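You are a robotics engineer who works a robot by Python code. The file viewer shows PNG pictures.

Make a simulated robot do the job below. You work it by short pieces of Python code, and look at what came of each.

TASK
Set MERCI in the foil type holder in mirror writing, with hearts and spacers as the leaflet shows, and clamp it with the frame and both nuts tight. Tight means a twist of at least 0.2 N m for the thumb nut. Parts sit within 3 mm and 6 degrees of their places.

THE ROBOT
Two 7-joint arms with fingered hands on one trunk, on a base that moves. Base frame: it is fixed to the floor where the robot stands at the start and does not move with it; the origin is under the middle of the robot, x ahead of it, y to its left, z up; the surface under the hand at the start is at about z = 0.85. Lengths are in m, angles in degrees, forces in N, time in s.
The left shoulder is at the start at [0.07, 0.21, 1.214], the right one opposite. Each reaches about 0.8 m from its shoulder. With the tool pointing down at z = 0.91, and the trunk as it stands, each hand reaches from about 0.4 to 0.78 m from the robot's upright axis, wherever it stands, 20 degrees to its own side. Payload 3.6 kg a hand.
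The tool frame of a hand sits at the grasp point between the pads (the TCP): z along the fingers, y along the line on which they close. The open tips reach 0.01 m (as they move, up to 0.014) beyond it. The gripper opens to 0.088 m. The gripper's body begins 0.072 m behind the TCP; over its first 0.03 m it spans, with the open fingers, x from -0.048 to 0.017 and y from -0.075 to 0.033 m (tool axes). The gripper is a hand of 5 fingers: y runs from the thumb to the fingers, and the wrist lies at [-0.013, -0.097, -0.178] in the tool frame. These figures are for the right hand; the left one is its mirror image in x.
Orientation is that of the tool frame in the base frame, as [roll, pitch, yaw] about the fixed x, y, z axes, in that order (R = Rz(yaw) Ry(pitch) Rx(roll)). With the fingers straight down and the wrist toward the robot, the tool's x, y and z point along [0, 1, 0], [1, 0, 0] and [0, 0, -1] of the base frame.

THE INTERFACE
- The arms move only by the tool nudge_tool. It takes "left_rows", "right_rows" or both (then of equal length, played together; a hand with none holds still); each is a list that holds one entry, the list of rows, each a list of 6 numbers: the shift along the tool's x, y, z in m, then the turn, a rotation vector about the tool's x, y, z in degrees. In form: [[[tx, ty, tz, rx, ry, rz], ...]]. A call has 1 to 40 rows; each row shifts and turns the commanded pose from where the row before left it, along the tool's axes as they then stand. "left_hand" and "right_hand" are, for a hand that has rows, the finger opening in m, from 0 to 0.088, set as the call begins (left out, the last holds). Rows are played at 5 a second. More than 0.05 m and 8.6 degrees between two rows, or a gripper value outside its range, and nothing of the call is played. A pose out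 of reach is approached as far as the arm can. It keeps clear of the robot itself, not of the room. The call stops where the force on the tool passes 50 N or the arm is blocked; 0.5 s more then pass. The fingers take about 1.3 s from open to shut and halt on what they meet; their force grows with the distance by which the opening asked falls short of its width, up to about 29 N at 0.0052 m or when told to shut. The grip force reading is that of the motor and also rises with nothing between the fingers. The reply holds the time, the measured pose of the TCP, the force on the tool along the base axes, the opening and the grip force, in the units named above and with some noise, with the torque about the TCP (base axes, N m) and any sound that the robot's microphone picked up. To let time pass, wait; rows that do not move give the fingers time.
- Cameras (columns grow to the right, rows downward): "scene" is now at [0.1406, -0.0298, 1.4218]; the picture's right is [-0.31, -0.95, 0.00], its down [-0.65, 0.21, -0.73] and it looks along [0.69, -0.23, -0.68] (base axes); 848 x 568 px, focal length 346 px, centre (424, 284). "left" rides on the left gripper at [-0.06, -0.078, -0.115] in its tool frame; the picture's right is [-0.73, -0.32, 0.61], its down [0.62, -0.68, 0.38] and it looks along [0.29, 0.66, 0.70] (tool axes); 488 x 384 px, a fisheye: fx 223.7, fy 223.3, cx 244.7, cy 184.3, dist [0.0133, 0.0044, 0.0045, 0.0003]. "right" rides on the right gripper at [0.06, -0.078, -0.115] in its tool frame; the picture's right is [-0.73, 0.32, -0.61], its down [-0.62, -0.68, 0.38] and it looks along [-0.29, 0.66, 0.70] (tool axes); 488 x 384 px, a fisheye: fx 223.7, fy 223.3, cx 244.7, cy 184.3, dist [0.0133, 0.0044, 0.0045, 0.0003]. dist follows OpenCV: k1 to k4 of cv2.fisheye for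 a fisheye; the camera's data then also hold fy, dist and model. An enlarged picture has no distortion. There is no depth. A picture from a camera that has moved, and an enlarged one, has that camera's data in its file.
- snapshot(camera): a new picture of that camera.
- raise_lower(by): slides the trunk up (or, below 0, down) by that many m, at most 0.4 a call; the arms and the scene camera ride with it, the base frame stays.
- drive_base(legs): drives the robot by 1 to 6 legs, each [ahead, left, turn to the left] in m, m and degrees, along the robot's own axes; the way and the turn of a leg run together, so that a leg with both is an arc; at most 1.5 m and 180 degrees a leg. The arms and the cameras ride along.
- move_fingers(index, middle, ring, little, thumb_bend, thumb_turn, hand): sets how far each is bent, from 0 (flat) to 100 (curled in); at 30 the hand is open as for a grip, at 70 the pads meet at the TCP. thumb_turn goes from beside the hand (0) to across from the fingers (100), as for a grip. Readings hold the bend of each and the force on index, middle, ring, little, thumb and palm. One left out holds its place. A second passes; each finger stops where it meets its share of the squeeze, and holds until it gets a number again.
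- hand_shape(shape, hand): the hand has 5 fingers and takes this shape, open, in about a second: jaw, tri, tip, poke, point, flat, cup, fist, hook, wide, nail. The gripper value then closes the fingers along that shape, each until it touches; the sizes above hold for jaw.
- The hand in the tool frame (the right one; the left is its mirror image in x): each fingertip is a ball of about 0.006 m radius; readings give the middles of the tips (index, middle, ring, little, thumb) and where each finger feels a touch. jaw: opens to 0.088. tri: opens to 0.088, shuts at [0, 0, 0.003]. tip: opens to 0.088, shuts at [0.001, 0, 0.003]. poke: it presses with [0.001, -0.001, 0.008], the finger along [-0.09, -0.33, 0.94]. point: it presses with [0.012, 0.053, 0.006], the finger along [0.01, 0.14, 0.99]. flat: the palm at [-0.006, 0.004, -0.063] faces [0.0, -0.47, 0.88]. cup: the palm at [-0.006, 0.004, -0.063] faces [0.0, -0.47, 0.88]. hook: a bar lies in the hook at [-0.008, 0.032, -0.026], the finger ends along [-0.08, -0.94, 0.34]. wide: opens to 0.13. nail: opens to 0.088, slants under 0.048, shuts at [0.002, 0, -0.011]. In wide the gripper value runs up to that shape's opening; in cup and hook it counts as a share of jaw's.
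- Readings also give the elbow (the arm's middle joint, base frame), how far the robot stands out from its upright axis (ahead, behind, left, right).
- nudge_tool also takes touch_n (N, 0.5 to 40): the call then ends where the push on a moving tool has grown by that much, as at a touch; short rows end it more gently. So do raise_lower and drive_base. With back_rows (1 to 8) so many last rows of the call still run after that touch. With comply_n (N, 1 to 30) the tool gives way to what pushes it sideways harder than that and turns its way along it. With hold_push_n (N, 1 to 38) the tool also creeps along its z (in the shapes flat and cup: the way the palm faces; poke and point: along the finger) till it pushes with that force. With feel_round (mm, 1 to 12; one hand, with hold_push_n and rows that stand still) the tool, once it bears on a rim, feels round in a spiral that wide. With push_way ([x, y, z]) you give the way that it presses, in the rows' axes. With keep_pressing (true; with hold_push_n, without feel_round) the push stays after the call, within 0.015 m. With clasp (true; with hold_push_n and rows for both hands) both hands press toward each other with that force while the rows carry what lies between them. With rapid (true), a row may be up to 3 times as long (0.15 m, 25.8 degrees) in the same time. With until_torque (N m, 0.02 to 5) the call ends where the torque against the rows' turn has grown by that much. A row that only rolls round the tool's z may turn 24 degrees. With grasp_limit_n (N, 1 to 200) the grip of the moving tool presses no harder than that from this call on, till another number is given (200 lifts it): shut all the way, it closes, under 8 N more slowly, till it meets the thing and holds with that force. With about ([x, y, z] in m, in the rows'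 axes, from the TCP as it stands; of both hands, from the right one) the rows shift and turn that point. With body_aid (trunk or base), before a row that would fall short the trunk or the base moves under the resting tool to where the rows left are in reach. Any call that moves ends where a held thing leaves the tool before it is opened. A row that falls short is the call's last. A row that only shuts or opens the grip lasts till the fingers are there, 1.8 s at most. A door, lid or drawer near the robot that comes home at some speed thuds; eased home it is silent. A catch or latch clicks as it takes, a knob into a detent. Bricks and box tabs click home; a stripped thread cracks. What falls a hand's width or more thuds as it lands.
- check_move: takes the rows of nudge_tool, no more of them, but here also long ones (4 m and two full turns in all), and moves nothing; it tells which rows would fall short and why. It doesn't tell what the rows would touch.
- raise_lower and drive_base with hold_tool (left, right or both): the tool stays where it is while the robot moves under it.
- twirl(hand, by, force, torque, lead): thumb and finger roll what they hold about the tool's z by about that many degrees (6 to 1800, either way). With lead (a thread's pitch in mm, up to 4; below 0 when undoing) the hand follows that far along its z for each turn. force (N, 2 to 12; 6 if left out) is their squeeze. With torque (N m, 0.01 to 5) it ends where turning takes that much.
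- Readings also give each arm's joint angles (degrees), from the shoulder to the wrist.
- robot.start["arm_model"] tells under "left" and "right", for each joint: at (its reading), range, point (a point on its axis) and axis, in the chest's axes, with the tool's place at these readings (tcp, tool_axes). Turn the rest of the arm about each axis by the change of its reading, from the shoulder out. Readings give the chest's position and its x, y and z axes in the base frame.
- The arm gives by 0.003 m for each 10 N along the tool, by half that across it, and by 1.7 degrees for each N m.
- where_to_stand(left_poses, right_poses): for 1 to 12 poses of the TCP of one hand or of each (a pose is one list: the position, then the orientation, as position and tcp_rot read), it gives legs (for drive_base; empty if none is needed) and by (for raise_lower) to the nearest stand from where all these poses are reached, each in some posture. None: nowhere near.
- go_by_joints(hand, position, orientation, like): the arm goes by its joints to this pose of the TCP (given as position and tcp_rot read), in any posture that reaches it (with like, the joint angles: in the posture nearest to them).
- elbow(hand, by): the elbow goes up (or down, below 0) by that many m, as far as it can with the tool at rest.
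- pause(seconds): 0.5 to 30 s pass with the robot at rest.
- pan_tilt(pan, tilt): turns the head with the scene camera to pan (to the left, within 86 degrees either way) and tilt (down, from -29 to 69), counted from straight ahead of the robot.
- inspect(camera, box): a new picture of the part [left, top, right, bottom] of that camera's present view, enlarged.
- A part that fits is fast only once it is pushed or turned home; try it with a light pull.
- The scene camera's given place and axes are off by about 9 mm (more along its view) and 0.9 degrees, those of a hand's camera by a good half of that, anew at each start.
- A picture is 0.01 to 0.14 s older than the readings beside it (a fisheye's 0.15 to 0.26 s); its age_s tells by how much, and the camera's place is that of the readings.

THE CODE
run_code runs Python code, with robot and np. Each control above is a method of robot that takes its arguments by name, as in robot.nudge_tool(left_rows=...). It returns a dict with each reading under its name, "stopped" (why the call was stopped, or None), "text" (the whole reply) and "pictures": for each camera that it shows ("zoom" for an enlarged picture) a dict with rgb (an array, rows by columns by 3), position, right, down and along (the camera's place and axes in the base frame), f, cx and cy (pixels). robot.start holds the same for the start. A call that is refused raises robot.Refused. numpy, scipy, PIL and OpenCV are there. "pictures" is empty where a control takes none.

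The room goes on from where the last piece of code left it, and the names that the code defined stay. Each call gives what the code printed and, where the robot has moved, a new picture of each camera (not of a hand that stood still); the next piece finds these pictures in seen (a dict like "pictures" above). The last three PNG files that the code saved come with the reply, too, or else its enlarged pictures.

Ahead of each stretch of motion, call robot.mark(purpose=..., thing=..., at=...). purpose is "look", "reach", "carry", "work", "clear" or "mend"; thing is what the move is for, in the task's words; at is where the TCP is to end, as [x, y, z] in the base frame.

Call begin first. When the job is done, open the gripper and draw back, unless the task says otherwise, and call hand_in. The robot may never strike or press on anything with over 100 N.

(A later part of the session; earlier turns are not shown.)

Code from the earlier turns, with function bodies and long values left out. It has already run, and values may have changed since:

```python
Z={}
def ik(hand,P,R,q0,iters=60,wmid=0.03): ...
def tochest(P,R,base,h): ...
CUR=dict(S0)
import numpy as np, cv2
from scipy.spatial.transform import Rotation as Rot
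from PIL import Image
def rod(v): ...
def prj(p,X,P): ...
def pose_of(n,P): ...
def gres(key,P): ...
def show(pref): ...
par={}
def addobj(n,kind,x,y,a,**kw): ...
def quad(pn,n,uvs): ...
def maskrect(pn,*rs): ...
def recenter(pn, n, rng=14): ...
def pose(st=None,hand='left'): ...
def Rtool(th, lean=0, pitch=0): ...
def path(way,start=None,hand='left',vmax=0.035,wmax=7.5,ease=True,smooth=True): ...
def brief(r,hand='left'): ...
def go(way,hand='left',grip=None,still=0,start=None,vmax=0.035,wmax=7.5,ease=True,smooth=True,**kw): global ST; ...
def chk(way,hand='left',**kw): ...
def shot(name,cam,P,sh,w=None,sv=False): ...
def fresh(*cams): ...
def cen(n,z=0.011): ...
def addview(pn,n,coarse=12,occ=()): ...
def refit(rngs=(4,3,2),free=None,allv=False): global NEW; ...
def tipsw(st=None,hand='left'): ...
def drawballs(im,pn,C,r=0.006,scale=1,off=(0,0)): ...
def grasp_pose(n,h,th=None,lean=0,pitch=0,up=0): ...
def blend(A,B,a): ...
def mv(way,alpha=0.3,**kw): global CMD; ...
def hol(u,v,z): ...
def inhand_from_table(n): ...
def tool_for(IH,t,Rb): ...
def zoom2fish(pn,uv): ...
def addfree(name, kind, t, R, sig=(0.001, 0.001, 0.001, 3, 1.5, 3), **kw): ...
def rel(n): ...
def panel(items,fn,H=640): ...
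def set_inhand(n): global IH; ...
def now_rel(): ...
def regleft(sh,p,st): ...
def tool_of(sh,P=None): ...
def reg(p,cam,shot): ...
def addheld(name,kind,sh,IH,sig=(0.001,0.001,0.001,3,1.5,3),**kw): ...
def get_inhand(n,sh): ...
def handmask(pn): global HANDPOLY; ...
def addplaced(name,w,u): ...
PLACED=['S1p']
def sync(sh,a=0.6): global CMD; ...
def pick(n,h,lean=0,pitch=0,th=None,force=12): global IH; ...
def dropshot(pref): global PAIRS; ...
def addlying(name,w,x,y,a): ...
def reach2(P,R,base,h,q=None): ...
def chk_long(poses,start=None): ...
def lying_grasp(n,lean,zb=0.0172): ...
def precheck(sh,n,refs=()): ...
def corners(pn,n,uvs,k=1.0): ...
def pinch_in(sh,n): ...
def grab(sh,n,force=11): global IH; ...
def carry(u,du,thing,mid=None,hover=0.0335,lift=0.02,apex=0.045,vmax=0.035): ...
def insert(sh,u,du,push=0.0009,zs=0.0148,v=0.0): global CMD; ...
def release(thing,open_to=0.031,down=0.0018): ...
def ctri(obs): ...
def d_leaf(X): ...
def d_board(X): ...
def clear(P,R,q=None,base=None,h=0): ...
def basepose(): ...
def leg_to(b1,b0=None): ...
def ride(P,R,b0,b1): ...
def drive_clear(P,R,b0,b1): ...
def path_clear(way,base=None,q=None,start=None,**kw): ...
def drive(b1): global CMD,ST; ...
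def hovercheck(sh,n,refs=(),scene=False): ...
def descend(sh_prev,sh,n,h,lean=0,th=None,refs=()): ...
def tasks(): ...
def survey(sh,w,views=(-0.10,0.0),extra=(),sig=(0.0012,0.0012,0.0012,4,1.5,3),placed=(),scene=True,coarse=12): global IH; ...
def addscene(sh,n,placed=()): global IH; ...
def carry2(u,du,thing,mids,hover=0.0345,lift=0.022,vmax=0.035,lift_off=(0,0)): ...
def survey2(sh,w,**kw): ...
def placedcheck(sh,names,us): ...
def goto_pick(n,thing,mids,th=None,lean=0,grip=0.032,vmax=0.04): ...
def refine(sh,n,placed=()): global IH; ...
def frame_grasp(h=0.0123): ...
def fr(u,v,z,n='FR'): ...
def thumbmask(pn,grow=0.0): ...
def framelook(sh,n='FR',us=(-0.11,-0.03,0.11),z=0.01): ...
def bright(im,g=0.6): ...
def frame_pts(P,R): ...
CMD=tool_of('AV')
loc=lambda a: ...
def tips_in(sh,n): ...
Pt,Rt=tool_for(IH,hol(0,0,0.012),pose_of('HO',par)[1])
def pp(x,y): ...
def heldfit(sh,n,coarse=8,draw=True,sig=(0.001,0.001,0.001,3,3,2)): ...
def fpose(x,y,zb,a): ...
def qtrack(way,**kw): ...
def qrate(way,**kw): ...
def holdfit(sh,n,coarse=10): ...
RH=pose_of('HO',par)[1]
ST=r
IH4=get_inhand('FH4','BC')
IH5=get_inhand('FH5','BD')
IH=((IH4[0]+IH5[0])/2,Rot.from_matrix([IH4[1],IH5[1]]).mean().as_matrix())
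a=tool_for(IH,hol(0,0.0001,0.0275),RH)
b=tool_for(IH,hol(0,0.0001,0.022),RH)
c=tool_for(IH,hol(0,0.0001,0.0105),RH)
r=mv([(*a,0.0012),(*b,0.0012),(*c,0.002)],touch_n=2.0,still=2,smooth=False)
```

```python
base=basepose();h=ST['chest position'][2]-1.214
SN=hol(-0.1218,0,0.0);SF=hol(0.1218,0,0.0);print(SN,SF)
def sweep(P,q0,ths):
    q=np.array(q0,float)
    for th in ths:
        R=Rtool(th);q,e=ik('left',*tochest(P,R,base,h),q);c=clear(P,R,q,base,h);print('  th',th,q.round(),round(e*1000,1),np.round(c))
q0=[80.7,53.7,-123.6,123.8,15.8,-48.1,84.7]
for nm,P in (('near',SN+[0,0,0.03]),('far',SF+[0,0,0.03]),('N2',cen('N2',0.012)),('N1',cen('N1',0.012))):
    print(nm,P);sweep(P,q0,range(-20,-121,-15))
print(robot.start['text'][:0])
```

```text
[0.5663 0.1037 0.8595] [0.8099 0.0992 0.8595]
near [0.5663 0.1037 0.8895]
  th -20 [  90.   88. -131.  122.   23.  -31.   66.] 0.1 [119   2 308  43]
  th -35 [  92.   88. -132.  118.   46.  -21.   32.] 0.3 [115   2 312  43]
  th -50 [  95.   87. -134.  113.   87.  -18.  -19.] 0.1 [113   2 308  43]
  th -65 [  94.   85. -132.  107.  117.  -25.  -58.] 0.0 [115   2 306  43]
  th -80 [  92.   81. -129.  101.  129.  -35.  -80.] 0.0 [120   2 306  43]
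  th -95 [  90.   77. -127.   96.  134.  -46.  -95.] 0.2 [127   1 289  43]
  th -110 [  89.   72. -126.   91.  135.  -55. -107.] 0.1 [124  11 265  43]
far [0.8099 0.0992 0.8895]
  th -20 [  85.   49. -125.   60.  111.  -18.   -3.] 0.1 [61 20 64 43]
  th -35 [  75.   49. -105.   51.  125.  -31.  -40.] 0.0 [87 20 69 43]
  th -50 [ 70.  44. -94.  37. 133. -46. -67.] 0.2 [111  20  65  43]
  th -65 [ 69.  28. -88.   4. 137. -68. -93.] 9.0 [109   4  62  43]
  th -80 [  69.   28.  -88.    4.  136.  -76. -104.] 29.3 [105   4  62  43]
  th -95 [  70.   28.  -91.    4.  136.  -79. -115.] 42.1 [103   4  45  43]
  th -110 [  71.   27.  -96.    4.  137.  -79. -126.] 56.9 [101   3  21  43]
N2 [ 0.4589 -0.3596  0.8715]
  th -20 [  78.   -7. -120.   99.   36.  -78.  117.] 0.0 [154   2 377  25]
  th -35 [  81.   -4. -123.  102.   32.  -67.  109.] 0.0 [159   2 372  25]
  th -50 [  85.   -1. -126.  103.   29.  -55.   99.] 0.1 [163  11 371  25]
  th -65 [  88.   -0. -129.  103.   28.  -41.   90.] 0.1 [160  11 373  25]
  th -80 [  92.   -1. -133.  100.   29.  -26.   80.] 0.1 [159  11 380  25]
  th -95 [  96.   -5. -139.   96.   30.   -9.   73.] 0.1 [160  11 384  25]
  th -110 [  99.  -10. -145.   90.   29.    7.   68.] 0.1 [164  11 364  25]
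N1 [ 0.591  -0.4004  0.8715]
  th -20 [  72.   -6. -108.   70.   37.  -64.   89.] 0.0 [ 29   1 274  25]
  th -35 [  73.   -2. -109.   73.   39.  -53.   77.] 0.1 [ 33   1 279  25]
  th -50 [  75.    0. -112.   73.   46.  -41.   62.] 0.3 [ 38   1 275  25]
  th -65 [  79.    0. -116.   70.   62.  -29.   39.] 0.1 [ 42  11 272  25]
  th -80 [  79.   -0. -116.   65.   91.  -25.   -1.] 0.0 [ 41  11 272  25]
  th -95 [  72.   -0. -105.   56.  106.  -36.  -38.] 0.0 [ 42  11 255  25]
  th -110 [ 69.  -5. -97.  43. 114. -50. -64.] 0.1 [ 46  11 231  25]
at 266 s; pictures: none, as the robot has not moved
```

```python
for h in (0.0,-0.05,-0.1):
    print('h',h);sweep(SF+[0,0,0.03],[75,49,-105,51,125,-31,-40],range(-35,-100,-15));sweep(cen('N1',0.012),[75,0,-112,73,46,-41,62],(-35,-50,-65))
h=ST['chest position'][2]-1.214
sync('BE',0.8)
N=cen('N2',0.0)
way=[(CMD[0]+[0,0,0.035],Rtool(-91),0.012),(np.array([0.62,0.06,0.955]),Rtool(-82)),(np.array([0.52,-0.14,0.96]),Rtool(-66)),(N+[0.004,0.02,0.07],Rtool(-60)),(N+[0,0,0.048],Rtool(-60),0.012)]
rows=path_clear(way);qtrack(way)
```

```text
h 0.0
  th -35 [  83.   53. -109.   59.  121.  -33.  -33.] 0.1 [87 20 69 43]
  th -50 [ 77.  49. -99.  46. 130. -46. -59.] 0.1 [111  20  65  43]
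  th -65 [ 75.  39. -93.  24. 135. -64. -82.] 0.1 [109   4  62  43]
  th -80 [ 76.  39. -95.  24. 137. -70. -95.] 16.2 [105   4  62  43]
  th -95 [  77.   38. -102.   24.  141.  -74. -107.] 32.6 [103   4  45  43]
  th -35 [  79.   -0. -107.   79.   44.  -57.   77.] 0.0 [ 33   1 279  25]
  th -50 [  80.    2. -109.   79.   50.  -46.   60.] 0.3 [ 38   1 275  25]
  th -65 [  82.    3. -111.   76.   64.  -35.   38.] 0.0 [ 42  11 272  25]
h -0.05
  th -35 [  91.   56. -112.   64.  117.  -37.  -27.] 0.0 [87 20 69 43]
  th -50 [  85.   52. -103.   53.  128.  -48.  -53.] 0.1 [111  20  65  43]
  th -65 [ 82.  45. -98.  36. 134. -64. -75.] 0.1 [109   4  62  43]
  th -80 [  80.   31. -100.    7.  141.  -79.  -98.] 9.6 [105   4  62  43]
  th -95 [  81.   30. -108.    7.  148.  -79. -110.] 36.0 [103   4  45  43]
  th -35 [  84.    1. -105.   84.   49.  -61.   75.] 0.0 [ 33   1 279  25]
  th -50 [  85.    4. -105.   84.   55.  -50.   59.] 0.2 [ 38   1 275  25]
  th -65 [  86.    5. -107.   81.   67.  -40.   36.] 0.0 [ 42  11 272  25]
h -0.1
  th -35 [  98.   57. -113.   66.  115.  -42.  -24.] 0.2 [87 20 69 43]
  th -50 [  92.   54. -105.   56.  126.  -52.  -49.] 0.0 [111  20  65  43]
  th -65 [  89.   48. -100.   41.  133.  -66.  -70.] 0.1 [109   4  62  43]
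  th -80 [  91.   36. -127.   20.  162.  -79.  -94.] 4.8 [105   4  62  43]
  th -95 [  95.   37. -131.   28.  162.  -79. -105.] 25.1 [103   4  45  43]
  th -35 [  90.    2. -102.   87.   54.  -64.   74.] 0.1 [ 33   1 279  25]
  th -50 [  90.    5. -102.   87.   60.  -54.   56.] 0.2 [ 38   1 275  25]
  th -65 [  90.    7. -102.   84.   71.  -46.   34.] 0.0 [ 42  11 272  25]
rows 22 min leaflet/board/mat [ 63 177  50] ik err 0 q end [  71.   11. -105.  108.   32.  -60.   66.]
[  77.   60. -107.   65.  139.  -58.  -97.] 0.0
[  78.   61. -107.   66.  138.  -59.  -96.] 0.2
[  80.   61. -107.   67.  138.  -60.  -94.] 0.2
[  82.   64. -108.   73.  136.  -58.  -89.] 0.0
[  87.   71. -111.   87.  130.  -51.  -78.] 0.1
[  90.   75. -113.   99.  123.  -45.  -66.] 0.1
[  91.   76. -115.  107.  116.  -41.  -56.] 0.0
[  93.   76. -117.  113.  107.  -36.  -43.] 0.1
[  94.   74. -119.  119.   95.  -32.  -26.] 0.1
[  95.   70. -121.  124.   81.  -30.   -7.] 0.4
[  93.   65. -119.  127.   66.  -32.   13.] 0.0
[  89.   59. -116.  129.   54.  -36.   30.] 0.1
[  86.   53. -112.  130.   46.  -41.   41.] 0.0
[  83.   46. -110.  130.   42.  -46.   49.] 0.0
[  80.   38. -107.  127.   39.  -52.   56.] 0.0
[  78.   30. -106.  124.   37.  -56.   60.] 0.0
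[  76.   23. -105.  120.   36.  -59.   63.] 0.0
[  75.   17. -104.  116.   35.  -60.   65.] 0.0
[  73.   14. -104.  113.   34.  -61.   66.] 0.0
[  72.   12. -104.  110.   33.  -61.   66.] 0.3
[  71.   11. -105.  108.   32.  -60.   66.] 0.2
[  71.   11. -105.  108.   32.  -60.   66.] 0.0
at 266 s; pictures: none, as the robot has not moved
```

```python
robot.mark(purpose='clear',thing='frame',at=way[0][0].round(4).tolist())
r=mv([],grip=0.056,still=2,grasp_limit_n=7)
robot.mark(purpose='reach',thing='thumb nut',at=(N+[0,0,0.013]).round(4).tolist())
r=mv(way,still=0)
r=robot.hand_shape(shape='tip',hand='left');ST=r;print(r['left_fingertips'],r['left_finger_gap'],r['left_position'])
fresh('left','scene')
shot('BF_l','left',cen('N2',0.01),'BF');thumbmask('BF_l');addview('BF_l','N2',16)
shot('BF_lF','left',cen('F'),'BF');thumbmask('BF_lF');addview('BF_lF','F',16)
shot('BF_lN1','left',cen('N1',0.01),'BF');thumbmask('BF_lN1');addview('BF_lN1','N1',16)
refit(rngs=(5,3,2),free=lambda a:a.startswith('BF_') or a.startswith(('N2.','N1.')))
show(['N2.','N1.']);print('tool-read',(tool_of('BF')[0]-pose()[0])*1000)
panel([('BF_l',['N2'],None),('BF_lF',['F'],None),('BF_lN1',['N1'],None)],'t1.png',H=520)
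```

```text
t 267.8 pos [0.6875 0.1005 0.8894] rot [-180.0, -1.0, -0.9] F [0.0, -0.3, 0.7] T [0.04, 0.0, -0.03] gap 0.057 grip 0.0 ff [0.1, 0.1, 0.0, 0.1, 0.0, 0.0] stopped None
   tips [-0.0087, 0.0338, 0.0039] [-0.0004, -0.0344, 0.0032] q [76.0, 59.4, -106.7, 64.6, 139.4, -57.2, -97.9] chest [0.1135, -0.1602, 1.2598]
   | left_mean force: [-0.05, -0.08, -0.39]
   | right_mean force: [0.07, 0.02, 0.08]
   | left joints allow a turn about the tool's z of: [30.0, -40.0]
   err mm [-0.3005  0.4722 -0.0936] deg [-0.0607 -0.0034  0.0429]
t 273.6 pos [ 0.459  -0.3593  0.9086] rot [179.9, 0.1, 29.8] F [0.3, 0.5, -0.1] T [0.0, -0.02, 0.01] gap 0.057 grip 0.0 ff [0.0, 0.0, 0.0, 0.1, 0.0, 0.0] stopped None
   tips [-0.0087, 0.0338, 0.0039] [-0.0004, -0.0344, 0.0032] q [69.9, 11.2, -104.2, 108.1, 31.3, -60.2, 65.4] chest [0.1149, -0.1615, 1.2625]
   | left joints allow a turn about the tool's z of: [40.0, -70.0]
   err mm [0.062  0.2557 1.1321] deg [-0.1365  0.0368 -0.1999]
[[-0.0009, 0.0488, 0.0012], [0.0063, -0.0032, -0.0369], [0.0212, -0.0052, -0.0461], [0.0313, -0.007, -0.052], [-0.0009, -0.0503, 0.0008]] 0.0803 [0.4583, -0.3586, 0.9069]
BF_l N2 [14.9  3.   1. ]; BF_lF F [  2.4  16.  -13. ]; BF_lN1 N1 not seen

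fit {'BF_l:N2': (117, 0.21), 'BF_lF:F': (3, 0.16)}
N1.x=590.97(0.03)  N1.y=-400.39(0.03)  N1.a=-0.00(0.01)  N2.x=458.93(0.07)  N2.y=-359.55(0.08)  N2.a=0.00(0.01)
tool-read [1.1276 0.0891 0.7386]
at 279 s; pictures: scene, left, t1.png
```

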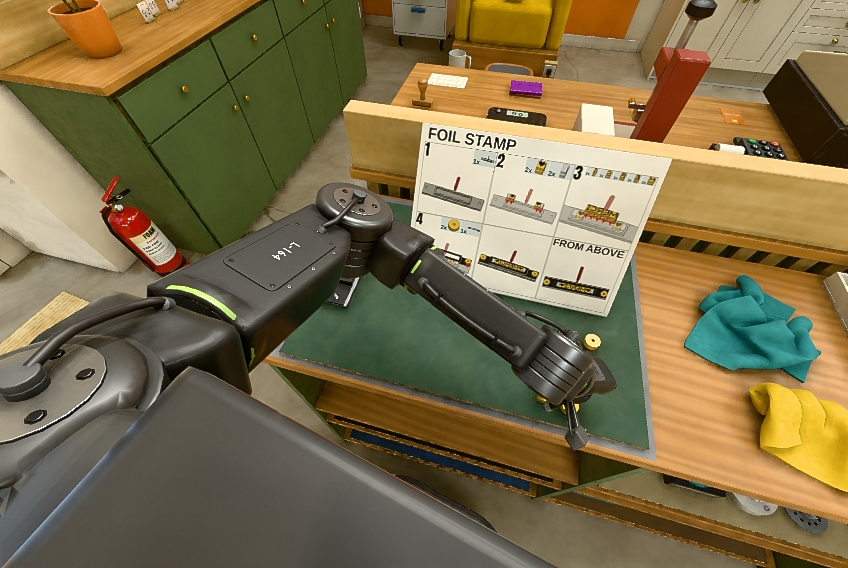

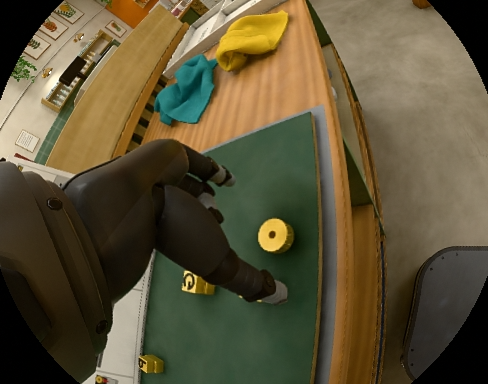

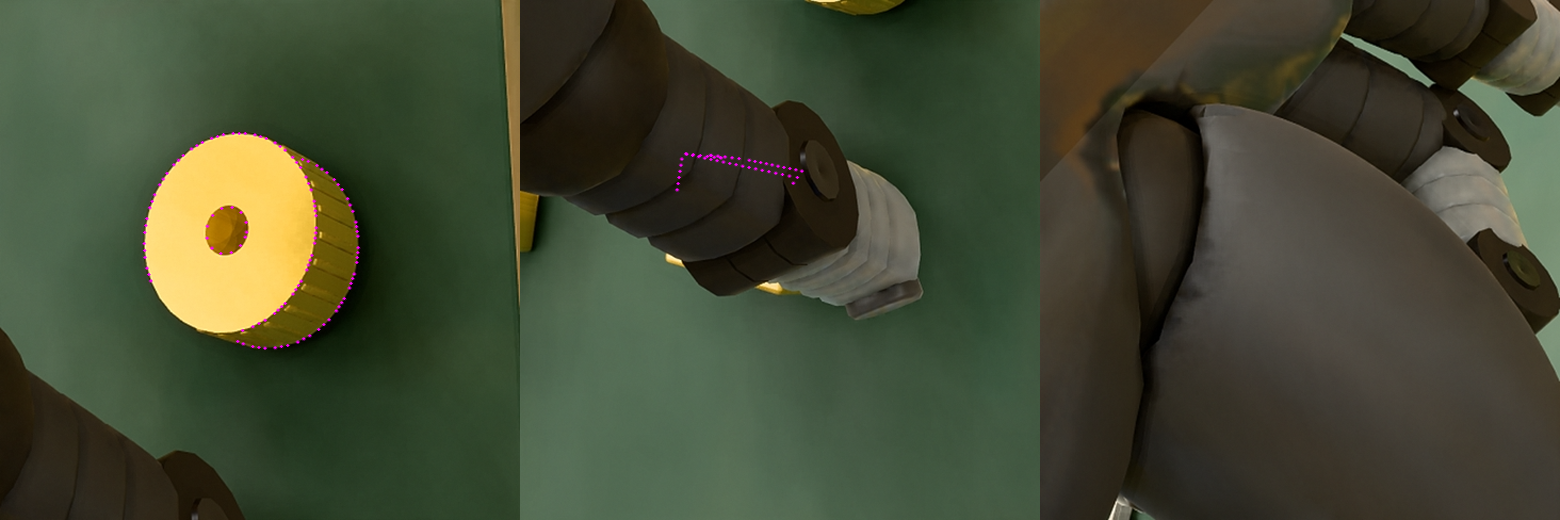

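```python
dropshot('BF_lF');dropshot('BF_lN1')
refit(rngs=(3,2),free=lambda a:a.startswith('BF_'));print('tool-read',(tool_of('BF')[0]-pose()[0])*1000)
sync('BF',0.8)
TIPN=np.array([-0.0008,-0.0005,0.003])
R=Rtool(-50);P=cen('N2',0.0097)-R@TIPN
robot.mark(purpose='reach',thing='thumb nut',at=P.round(4).tolist())
r=mv([(P+[0,0,0.016],R,0.008),(P,R,0.005)],grip=0.040,still=3)
def nutlook(sh,n,coarse=12):
    fresh('left','scene');pn=sh+'_l';shot(pn,'left',cen(n,0.01),sh);thumbmask(pn);addview(pn,n,coarse);return pn
pn=nutlook('BG','N2');refit(rngs=(5,3,2),free=lambda a:a.startswith('BG_'))
def ntips(sh,n):
    P,R=tool_of(sh);t,Rn=pose_of(n,par);x=(np.array(ST['left_fingertips'])[[0,4]]-R.T@(t-P))*1000
    print('tips from nut base, tool axes',x.round(1).tolist(),'mid',x.mean(0).round(2),'tool-read',((P-pose()[0])*1000).round(2));return x
x=ntips('BG','N2');panel([(pn,['N2'],None)],'t1.png',H=600)
```

```text
fit {}
tool-read [1.1291 0.0879 0.7331]
t 281.5 pos [ 0.4599 -0.3606  0.8719] rot [-179.9, -0.1, 40.1] F [-0.1, 0.2, 0.3] T [-0.01, 0.0, -0.02] gap 0.0394 grip 0.0 ff [0.0, 0.0, 0.0, 0.1, 0.0, 0.0] stopped None
   tips [0.0001, 0.0256, 0.003] [0.0, -0.0269, 0.0022] q [63.2, 8.8, -104.4, 103.5, 23.4, -65.8, 73.9] chest [0.1149, -0.1615, 1.2625]
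   | left_mean force: [0.1, 0.07, -0.2]
   | right_mean force: [-0.06, -0.23, 0.07]
   | left joints allow a turn about the tool's z of: [50.0, -20.0]
   err mm [ 0.0335 -1.1809 -0.2679] deg [ 0.1409 -0.0122  0.1001]
BG_l N2 [14.  6. -6.]; 
fit {'BG_l:N2': (129, 0.22)}
tips from nut base, tool axes [[1.6, 26.4, -9.8], [1.5, -26.1, -10.6]] mid [  1.52   0.19 -10.2 ] tool-read [0.7  1.32 0.37]
at 282 s; pictures: scene, left, t1.png
```

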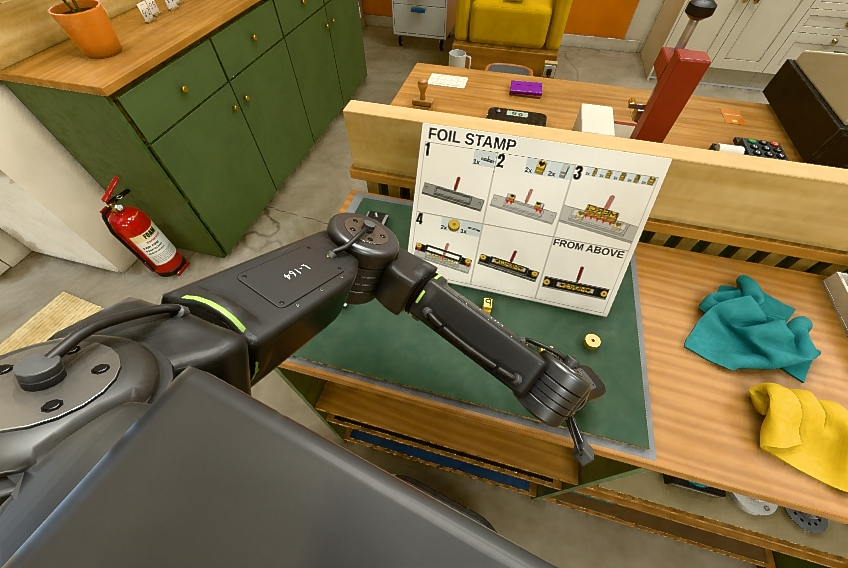

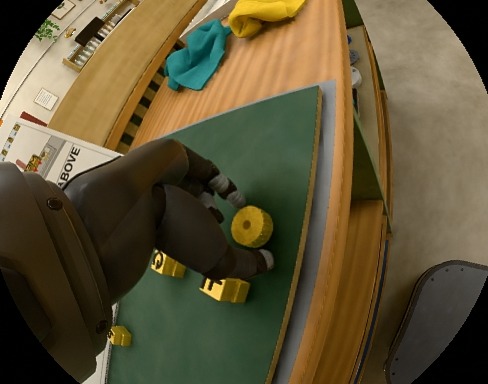

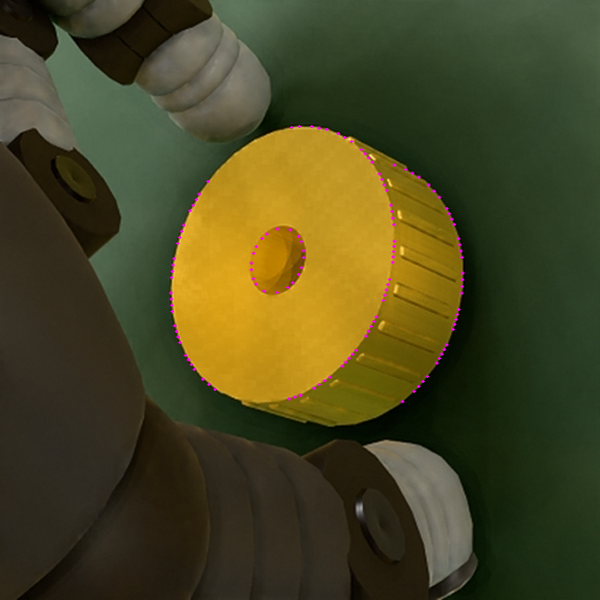

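```python
sync('BG',0.9);TIPN=np.array([-0.0003,-0.0005,0.0028])
P=cen('N2',0.0096)-R@TIPN;print((P-CMD[0])@R*1000)
robot.mark(purpose='reach',thing='thumb nut',at=P.round(4).tolist())
r=mv([(P,R)],grip=0.0,still=7,grasp_limit_n=6)
print(ST['left_finger forces'],ST['left_touch'],ST['left_fingertips'])
addobj_=None
pn=nutlook('BH','N2');refit(rngs=(5,3,2),free=lambda a:a.startswith('BH_'))
x=ntips('BH','N2');panel([(pn,['N2'],None)],'t1.png',H=600)
```

```text
[-1.0657 -0.358   0.387 ]
t 283.5 pos [ 0.4585 -0.3605  0.872 ] rot [-179.9, -0.1, 40.1] F [-1.5, 0.3, -0.1] T [0.01, -0.01, 0.0] gap 0.0223 grip 5.9 ff [4.9, 0.0, 0.0, 0.0, 5.1, 0.1] stopped None
   tips [0.0005, 0.0164, 0.003] [-0.0001, -0.0196, 0.0023] q [63.1, 8.6, -104.4, 103.6, 23.3, -66.1, 74.0] chest [0.1149, -0.1616, 1.2625]
   | left_mean force: [0.2, -0.01, 0.21]
   | left_touch: [[-0.0008, 0.0135, 0.0035], -, -, -, [-0.0003, -0.0138, 0.0022]]
   | right_mean force: [-0.11, -0.04, -0.04]
   | left joints allow a turn about the tool's z of: [50.0, -20.0]
   err mm [-0.9835 -0.7595  0.1321] deg [ 0.1409 -0.0122  0.1001]
[4.9, 0.0, 0.0, 0.0, 5.1, 0.1] [[-0.0008, 0.0135, 0.0035], None, None, None, [-0.0003, -0.0138, 0.0022]] [[0.0005, 0.0164, 0.003], [0.0066, -0.0026, -0.0475], [0.0209, -0.0065, -0.0523], [0.0305, -0.0068, -0.0583], [-0.0001, -0.0196, 0.0023]]
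BH_l N2 [13.6  8.  -7. ]; 
fit {'BH_l:N2': (90, 0.28)}
tips from nut base, tool axes [[0.8, 17.1, -9.9], [0.2, -18.9, -10.6]] mid [  0.49  -0.85 -10.25] tool-read [1.14 0.52 0.36]
at 284 s; pictures: scene, left, t1.png
```

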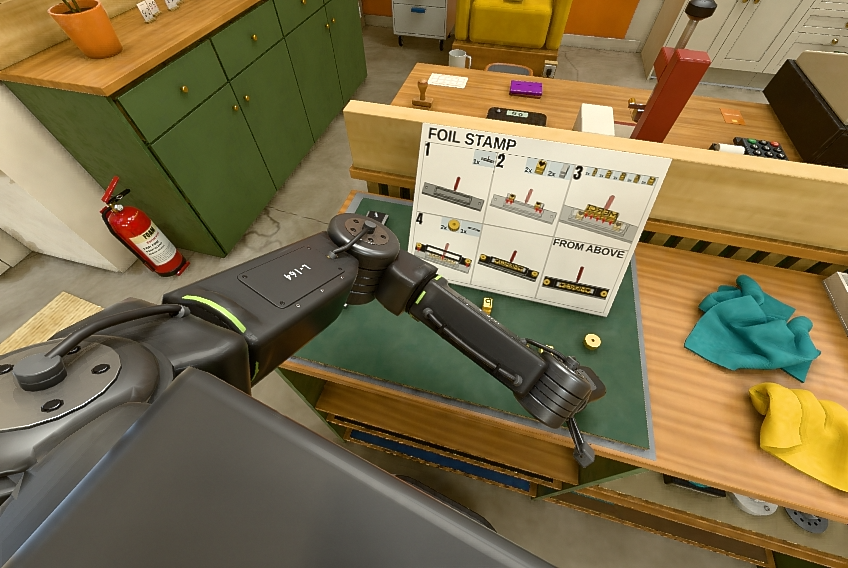

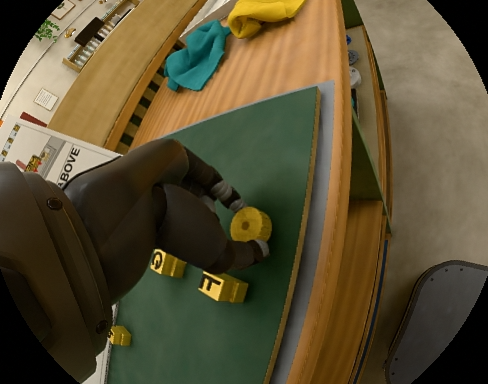

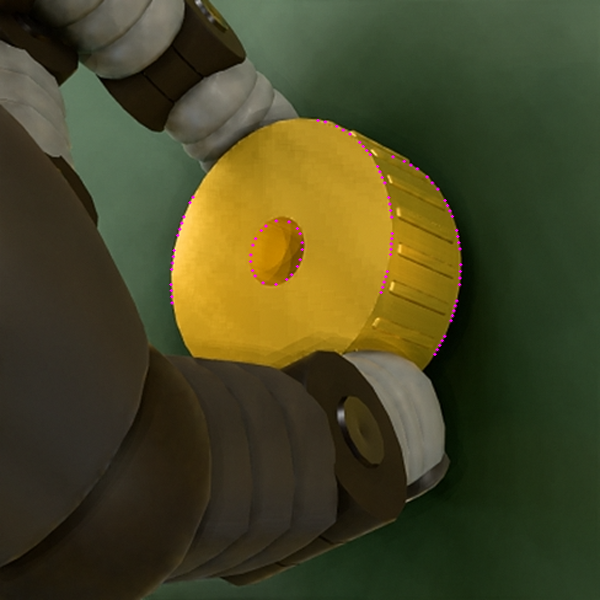

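```python
IH=get_inhand('N2','BH');print(IH[0]*1000);sync('BH',0.6)
def npose(P,th):
    R=Rtool(th);Rb=R@IH[1];up=Rb[:,2];ax=np.cross(up,[0,0,1.]);R=rod(ax/np.linalg.norm(ax)*np.arcsin(np.linalg.norm(ax)))@R if np.linalg.norm(ax)>1e-9 else R
    return P-R@IH[0],R
way=[(CMD[0]+[0,0,0.012],None,0.006),(CMD[0]+[0.002,0.004,0.045],Rtool(-51)),(np.array([0.51,-0.16,0.945]),Rtool(-66)),(np.array([0.558,0.06,0.932]),Rtool(-82)),npose(SN+[0,-0.002,0.045],-85),(*npose(SN+[0,0,0.033],-85),0.007)]
rows=path_clear(way,vmax=0.032,wmax=5)
robot.mark(purpose='carry',thing='thumb nut',at=npose(SN+[0,0,0.024],-85)[0].round(4).tolist())
r=mv(way,vmax=0.032,wmax=5,still=4)
print(ST['left_finger forces'],ST['left_touch'],ST['left_fingertips'])
fresh('left','scene');regleft('BI',CUR['left'],ST)
addheld('NH1','nut','BI',IH,sig=(0.001,0.001,0.001,5,5,0.1))
pn=nutlook('BI','NH1');refit(rngs=(5,3,2),free=lambda a:a.startswith('NH1.'));show(['NH1.'])
shot('BI_lw','left',hol(-0.115,0,0.016),'BI',w=200);thumbmask('BI_lw')
panel([(pn,['NH1'],None),('BI_lw',['NH1','HO','FH6'],None)],'t1.png',H=700)
```

```text
[-0.2926 -0.7461 12.8982]
rows 21 min leaflet/board/mat [120 306  27] ik err 0 q end [  91.   81. -125.  101.  128.  -41.  -82.]
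t 289.3 pos [0.5676 0.1019 0.9035] rot [-179.9, -0.3, 4.9] F [0.5, 0.1, -1.5] T [-0.01, 0.01, 0.02] gap 0.0215 grip 5.8 ff [4.8, 0.0, 0.0, 0.0, 4.9, 0.0] stopped None
   tips [0.0005, 0.0164, 0.003] [-0.0005, -0.0175, 0.0021] q [86.9, 81.9, -119.7, 101.5, 126.5, -41.9, -81.2] chest [0.1142, -0.1602, 1.258]
   | left_mean force: [0.03, -0.02, -0.66]
   | left_touch: [[-0.0006, 0.0124, 0.0029], -, -, -, [0.0009, -0.0138, 0.0018]]
   | right_mean force: [0.3, -0.09, -0.11]
   | left joints allow a turn about the tool's z of: [140.0, -30.0]
   err mm [ 0.9554 -1.055  -1.8643] deg [-0.0712 -0.1653 -0.1001]
[4.8, 0.0, 0.0, 0.0, 4.9, 0.0] [[-0.0006, 0.0124, 0.0029], None, None, None, [0.0009, -0.0138, 0.0018]] [[0.0005, 0.0164, 0.003], [0.0066, -0.0023, -0.0485], [0.0208, -0.0034, -0.0557], [0.031, -0.0053, -0.0594], [-0.0005, -0.0175, 0.0021]]
BI_l NH1 [12.  0.  3.]; 
fit {'BI_l:NH1': (83, 0.23)}
NH1.x=0.01(0.53)  NH1.y=0.52(0.34)  NH1.z=-0.15(0.61)  NH1.rx=0.66(1.34)  NH1.ry=0.28(0.82)  NH1.a=-0.00(0.10)
at 289 s; pictures: scene, left, t1.png
```

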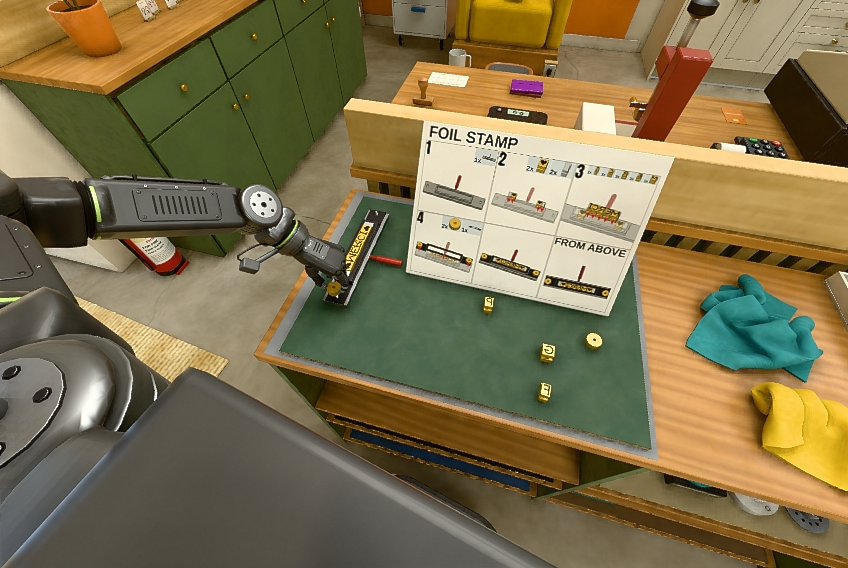

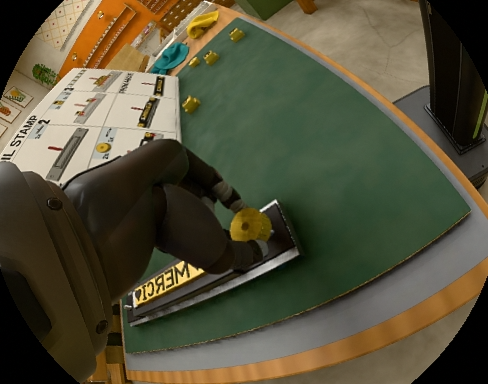

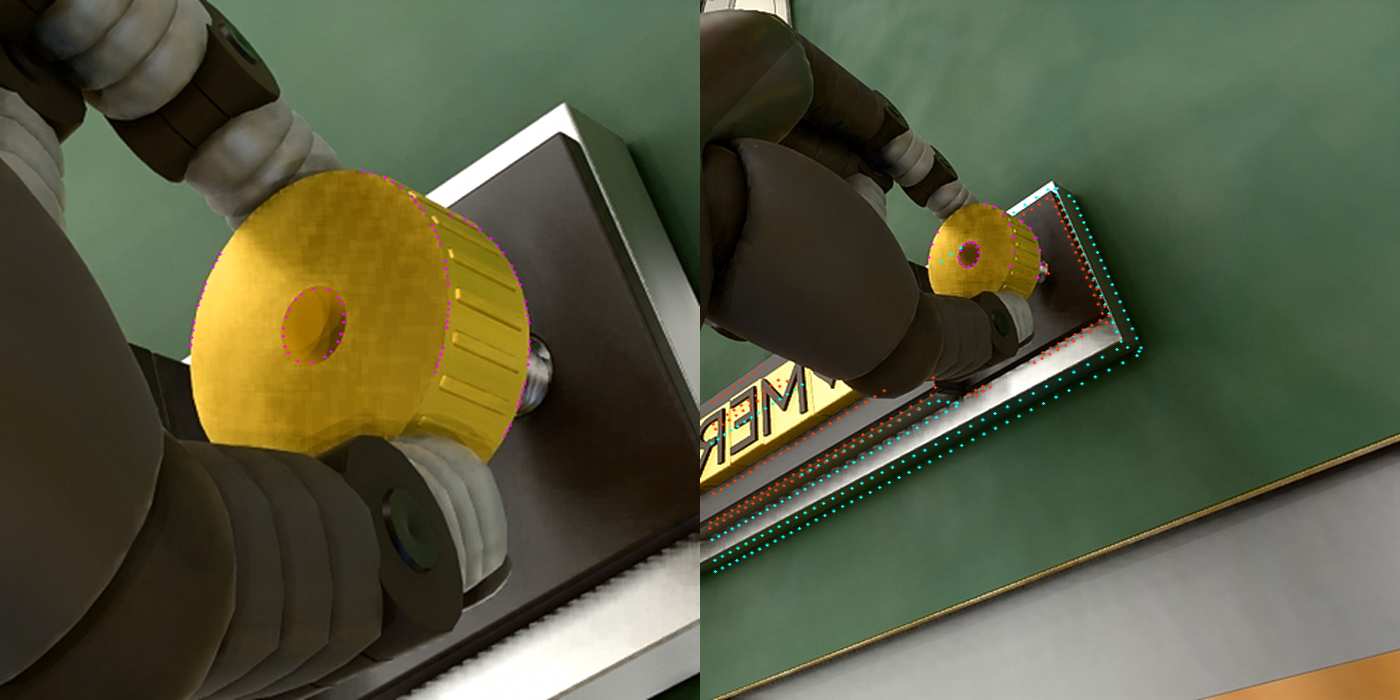

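```python
def studfit(sh,n,end=-1,coarse=22,pts=None,extra=()):
    out=[]
    pts=pts or ((('a',hol(end*0.132,-0.002,0.010)),('b',hol(end*0.112,0.022,0.010)),('c',hol(end*0.112-end*0.08,0.02,0.015))))
    for a,X in pts:
        pn=sh+'_l'+a;shot(pn,'left',X,sh);thumbmask(pn);oc=[m for m in (n,) if m]+list(extra)
        addview(pn,'HO',coarse,occ=oc+['FH6']+list(PLACED));addview(pn,'FH6',coarse,occ=oc+list(PLACED));out.append(pn)
    refit(rngs=(6,4,2),free=lambda a:a.startswith(sh+'_'))
    if n: print('rel',rel(n))
    print('tool-read',(tool_of(sh)[0]-pose()[0])*1000)
    panel([(pn,['HO','FH6']+([n] if n else [])+list(extra),None) for pn in out],'t1.png',H=560);return out
o=studfit('BI','NH1')
```

```text
BI_la HO [ 13.  -1. -11.]; BI_la FH6 [ 12.1  -1.  -14. ]; BI_lb HO [ 11.8  -3.  -12. ]; BI_lb FH6 [ 11.4  -1.  -13. ]; BI_lc HO [ 8.5  2.  14. ]; BI_lc FH6 [12.5 -1.  -8. ]; 
fit {'BI_la:HO': (146, 0.41), 'BI_la:FH6': (167, 0.88), 'BI_lb:HO': (105, 0.71), 'BI_lb:FH6': (99, 0.77), 'BI_lc:HO': (149, 0.34), 'BI_lc:FH6': (155, 0.38)}
rel (array([-119.4838,    1.2554,   31.232 ]), array([ -0.3262,  -0.7191, -34.1518]))
tool-read [1.031  1.8448 0.2451]
at 289 s; pictures: t1.png
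```

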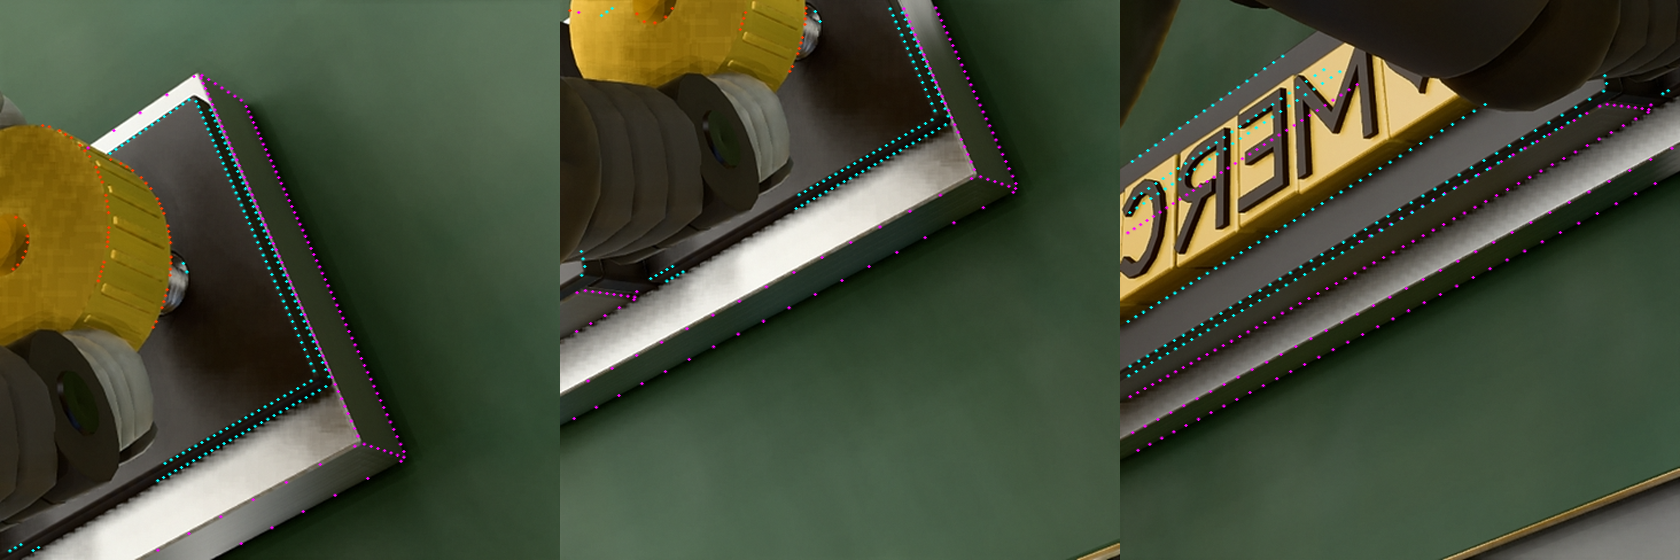

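```python
def drawstud(pn,end,crop=None,H=520,zs=(0.0158,0.0243),top=0.0252):
    z=Z[pn];im=z['rgb'].copy();c=prj(z,hol(end*par['h.sp']/2,0,0.021)[None],par)[0];hw=crop or 70
    x0,y0=int(c[0]-hw),int(c[1]-hw);im=np.pad(im,((200,200),(200,200),(0,0)))[y0+200:y0+200+2*hw,x0+200:x0+200+2*hw];s=H/(2*hw);im=cv2.resize(im,(H,H),interpolation=cv2.INTER_CUBIC)
    for zz,rr_,col in [(zs[0],0.003,(255,0,255)),(zs[1],0.003,(255,0,255)),(top,0.002,(0,255,255))]:
        tt=np.linspace(0,6.283,28,endpoint=False);X=np.array([hol(end*par['h.sp']/2+rr_*np.cos(a),rr_*np.sin(a),zz) for a in tt])
        for u,v in prj(z,X,par): cv2.circle(im,(int(((u-x0+.5)*s-.5)*16),int(((v-y0+.5)*s-.5)*16)),18,col,-1,cv2.LINE_AA,4)
    return im
Image.fromarray(np.hstack([drawstud('BE_lhn',-1,50),drawstud('BE_lhf',1,50),drawstud('BI_l',-1,70)])).save('t1.png')
```

```text
at 289 s; pictures: t1.png
```

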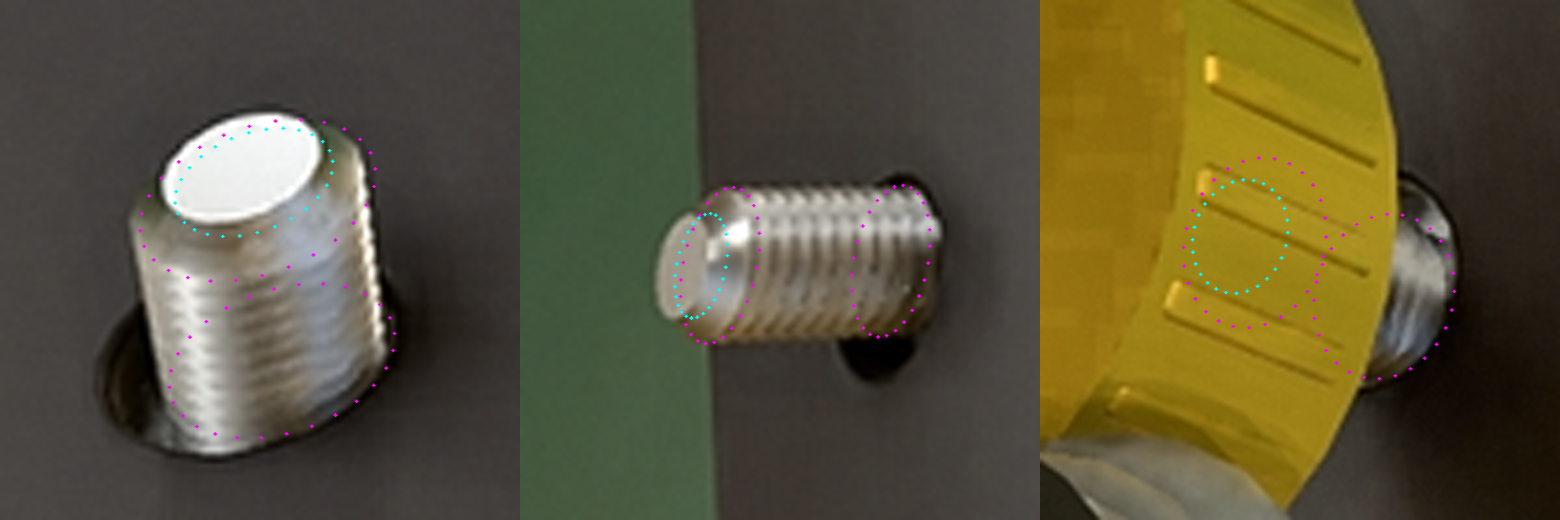

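```python
IH=get_inhand('NH1','BI');sync('BI',0.95)
def npose2(P,R): return P-R@IH[0],R
R=Rtool(-85);SN=hol(-0.1217,0,0)
robot.mark(purpose='carry',thing='thumb nut',at=npose2(SN+[0,0,0.024],R)[0].round(4).tolist())
r=mv([(*npose2(SN+[0,0,0.0295],R),0.0015),(*npose2(SN+[0,0,0.021],R),0.001)],touch_n=2.0,still=2,smooth=False)
print(ST['left_finger forces'],ST['left_touch'],ST['left_fingertips'],ST.get('left_mean force'))
def nutfit(sh,n,end=-1,sig=(0.0007,0.0007,0.0007,4,4,0.1),coarse=12):
    fresh('left','scene');regleft(sh,CUR['left'],ST);addheld(n,'nut',sh,IH,sig=sig)
    pn=nutlook(sh,n,coarse);refit(rngs=(5,3,2),free=lambda a:a.startswith(n+'.'));show([n+'.'])
    return studfit(sh,n,end)
o=nutfit('BJ','NH2')
```

```text
t 291.6 pos [0.5657 0.1003 0.8977] rot [-179.9, 0.2, 4.8] F [0.0, 0.9, 0.4] T [0.02, -0.06, 0.02] gap 0.0215 grip 5.6 ff [5.1, 0.0, 0.0, 0.0, 5.4, 0.0] stopped stopped in row 9 (left hand): the force on the tool changed by as much as was asked; the commanded pose now lies on the row's line, as far along as the tool got
   tips [0.0005, 0.0164, 0.003] [-0.0005, -0.0175, 0.0021] q [86.0, 81.3, -119.7, 101.2, 127.1, -41.4, -81.5] chest [0.1141, -0.1602, 1.258]
   | left_touch: [[-0.0018, 0.0117, 0.0032], -, -, -, [0.0007, -0.0134, 0.0015]]
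   | left joints allow a turn about the tool's z of: [140.0, -30.0]
   | stopped in row 9 (left hand): the force on the tool changed by as much as was asked; the commanded pose now lies on the row's line, as far along as the tool got
   err mm [-0.763  -2.2792  4.1827] deg [ 0.0826  0.2078 -0.2002]
[5.1, 0.0, 0.0, 0.0, 5.4, 0.0] [[-0.0018, 0.0117, 0.0032], None, None, None, [0.0007, -0.0134, 0.0015]] [[0.0005, 0.0164, 0.003], [0.0066, -0.0023, -0.0485], [0.0208, -0.0034, -0.0557], [0.031, -0.0053, -0.0594], [-0.0005, -0.0175, 0.0021]] None
BJ_l NH2 [11.7 -2.  -2. ]; 
fit {'BJ_l:NH2': (82, 0.25)}
NH2.x=0.23(0.42)  NH2.y=0.07(0.31)  NH2.z=0.26(0.47)  NH2.rx=0.76(1.29)  NH2.ry=-0.44(0.80)  NH2.a=0.00(0.10)
BJ_la HO [13.2 -2.  -2. ]; BJ_la FH6 [11.7  0.  -3. ]; BJ_lb HO [11.7 -2.  -4. ]; BJ_lb FH6 [11.9  3.   3. ]; BJ_lc HO [ 8.5 21.  10. ]; BJ_lc FH6 [13.  6. -6.]; 
fit {'BJ_la:HO': (147, 0.54), 'BJ_la:FH6': (160, 0.89), 'BJ_lb:HO': (105, 0.65), 'BJ_lb:FH6': (101, 0.9), 'BJ_lc:HO': (146, 0.42), 'BJ_lc:FH6': (169, 0.54)}
rel (array([-121.9208,   -2.0717,   26.0157]), array([ -0.5483,  -0.8851, -34.2138]))
tool-read [0.3354 0.2865 0.5782]
at 292 s; pictures: scene, left, t1.png
```

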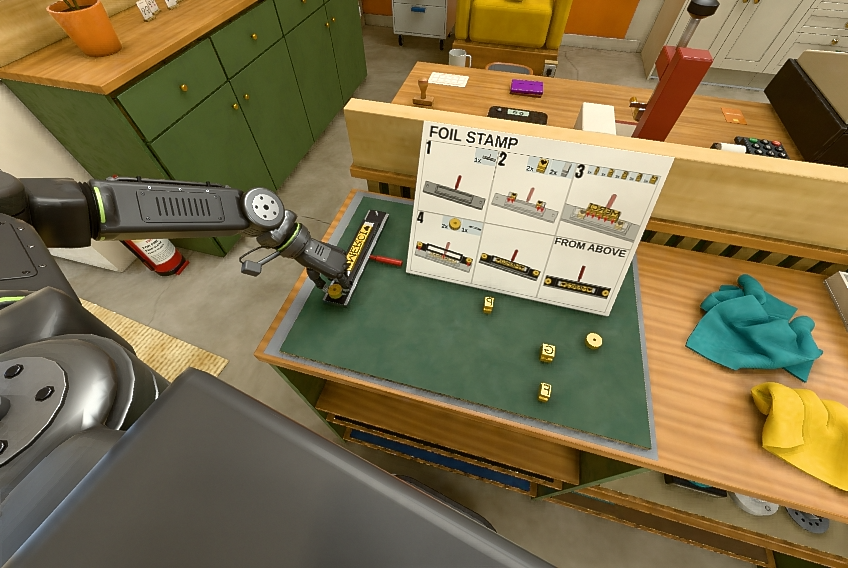

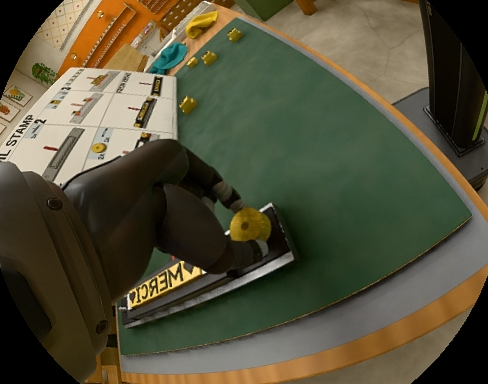

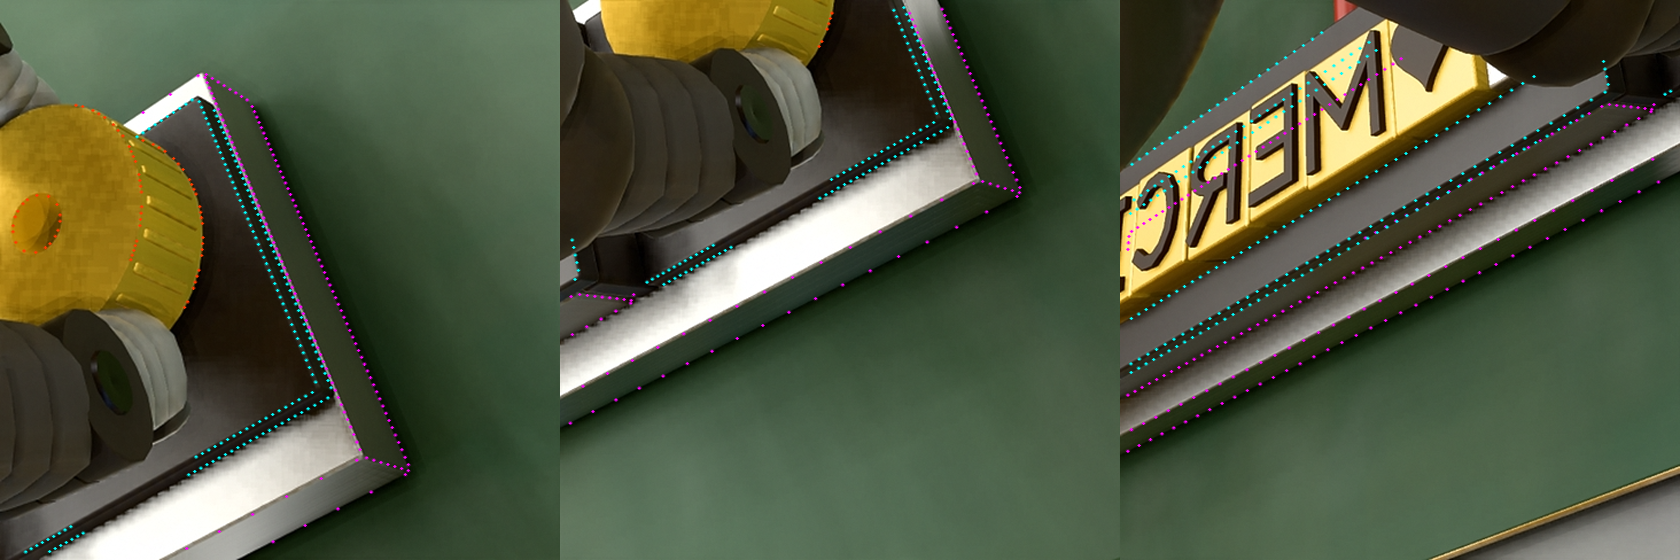

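```python
IH=get_inhand('NH2','BJ');sync('BJ',0.9)
R=Rtool(-85)
robot.mark(purpose='carry',thing='thumb nut',at=npose2(SN+[0,0,0.024],R)[0].round(4).tolist())
r=mv([(*npose2(SN+[0,0,0.0263],R),0.0007),(*npose2(SN+[0,0,0.0258],R),0.00025),(*npose2(SN+[0,0,0.0215],R),0.0006)],touch_n=2.5,still=2,smooth=False)
print(ST['left_finger forces'],ST['left_touch'],ST['left_fingertips'],ST.get('left_mean force'))
print([l for l in r['text'].split('\n') if 'sound' in l or 'click' in l])
o=nutfit('BK','NH3')
```

```text
t 295.0 pos [0.5669 0.1045 0.8946] rot [179.5, -0.2, 4.9] F [0.3, 0.2, -0.2] T [0.05, 0.01, 0.0] gap 0.0215 grip 6.0 ff [5.1, 0.0, 0.1, 0.0, 5.1, 0.0] stopped None
   tips [0.0005, 0.0164, 0.003] [-0.0005, -0.0175, 0.0021] q [84.9, 81.2, -119.5, 100.5, 128.6, -40.6, -83.8] chest [0.1142, -0.1602, 1.258]
   | left_mean force: [0.18, -0.21, -1.05]
   | left_touch: [[-0.0009, 0.0117, 0.0032], -, -, -, [0.001, -0.0145, 0.0017]]
   | right_mean force: [-0.03, -0.29, 0.12]
   | left joints allow a turn about the tool's z of: [140.0, -30.0]
   err mm [0.6613 1.8447 0.8381] deg [-0.4809 -0.2424 -0.1009]
[5.1, 0.0, 0.1, 0.0, 5.1, 0.0] [[-0.0009, 0.0117, 0.0032], None, None, None, [0.001, -0.0145, 0.0017]] [[0.0005, 0.0164, 0.003], [0.0066, -0.0023, -0.0485], [0.0208, -0.0034, -0.0557], [0.031, -0.0053, -0.0594], [-0.0005, -0.0175, 0.0021]] [0.18, -0.21, -1.05]
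[]
BK_l NH3 [12.1  1.   1. ]; 
fit {'BK_l:NH3': (81, 0.22)}
NH3.x=-0.25(0.42)  NH3.y=-0.11(0.31)  NH3.z=-0.12(0.47)  NH3.rx=-0.76(1.26)  NH3.ry=0.48(0.84)  NH3.a=-0.00(0.10)
BK_la HO [13.6 -3.   5. ]; BK_la FH6 [11.3  3.  16. ]; BK_lb HO [12.5 -2.   6. ]; BK_lb FH6 [10.4  2.  12. ]; BK_lc HO [ 9.8 13.  -3. ]; BK_lc FH6 [ 12.9 -15.   12. ]; 
fit {'BK_la:HO': (146, 0.64), 'BK_la:FH6': (136, 0.62), 'BK_lb:HO': (109, 0.48), 'BK_lb:FH6': (89, 1.06), 'BK_lc:HO': (144, 0.32), 'BK_lc:FH6': (156, 0.51)}
rel (array([-121.7241,    0.3522,   22.2084]), array([ -0.1772,  -0.0492, -34.1934]))
tool-read [-0.4511 -1.4395  0.0059]
at 295 s; pictures: scene, left, t1.png
```

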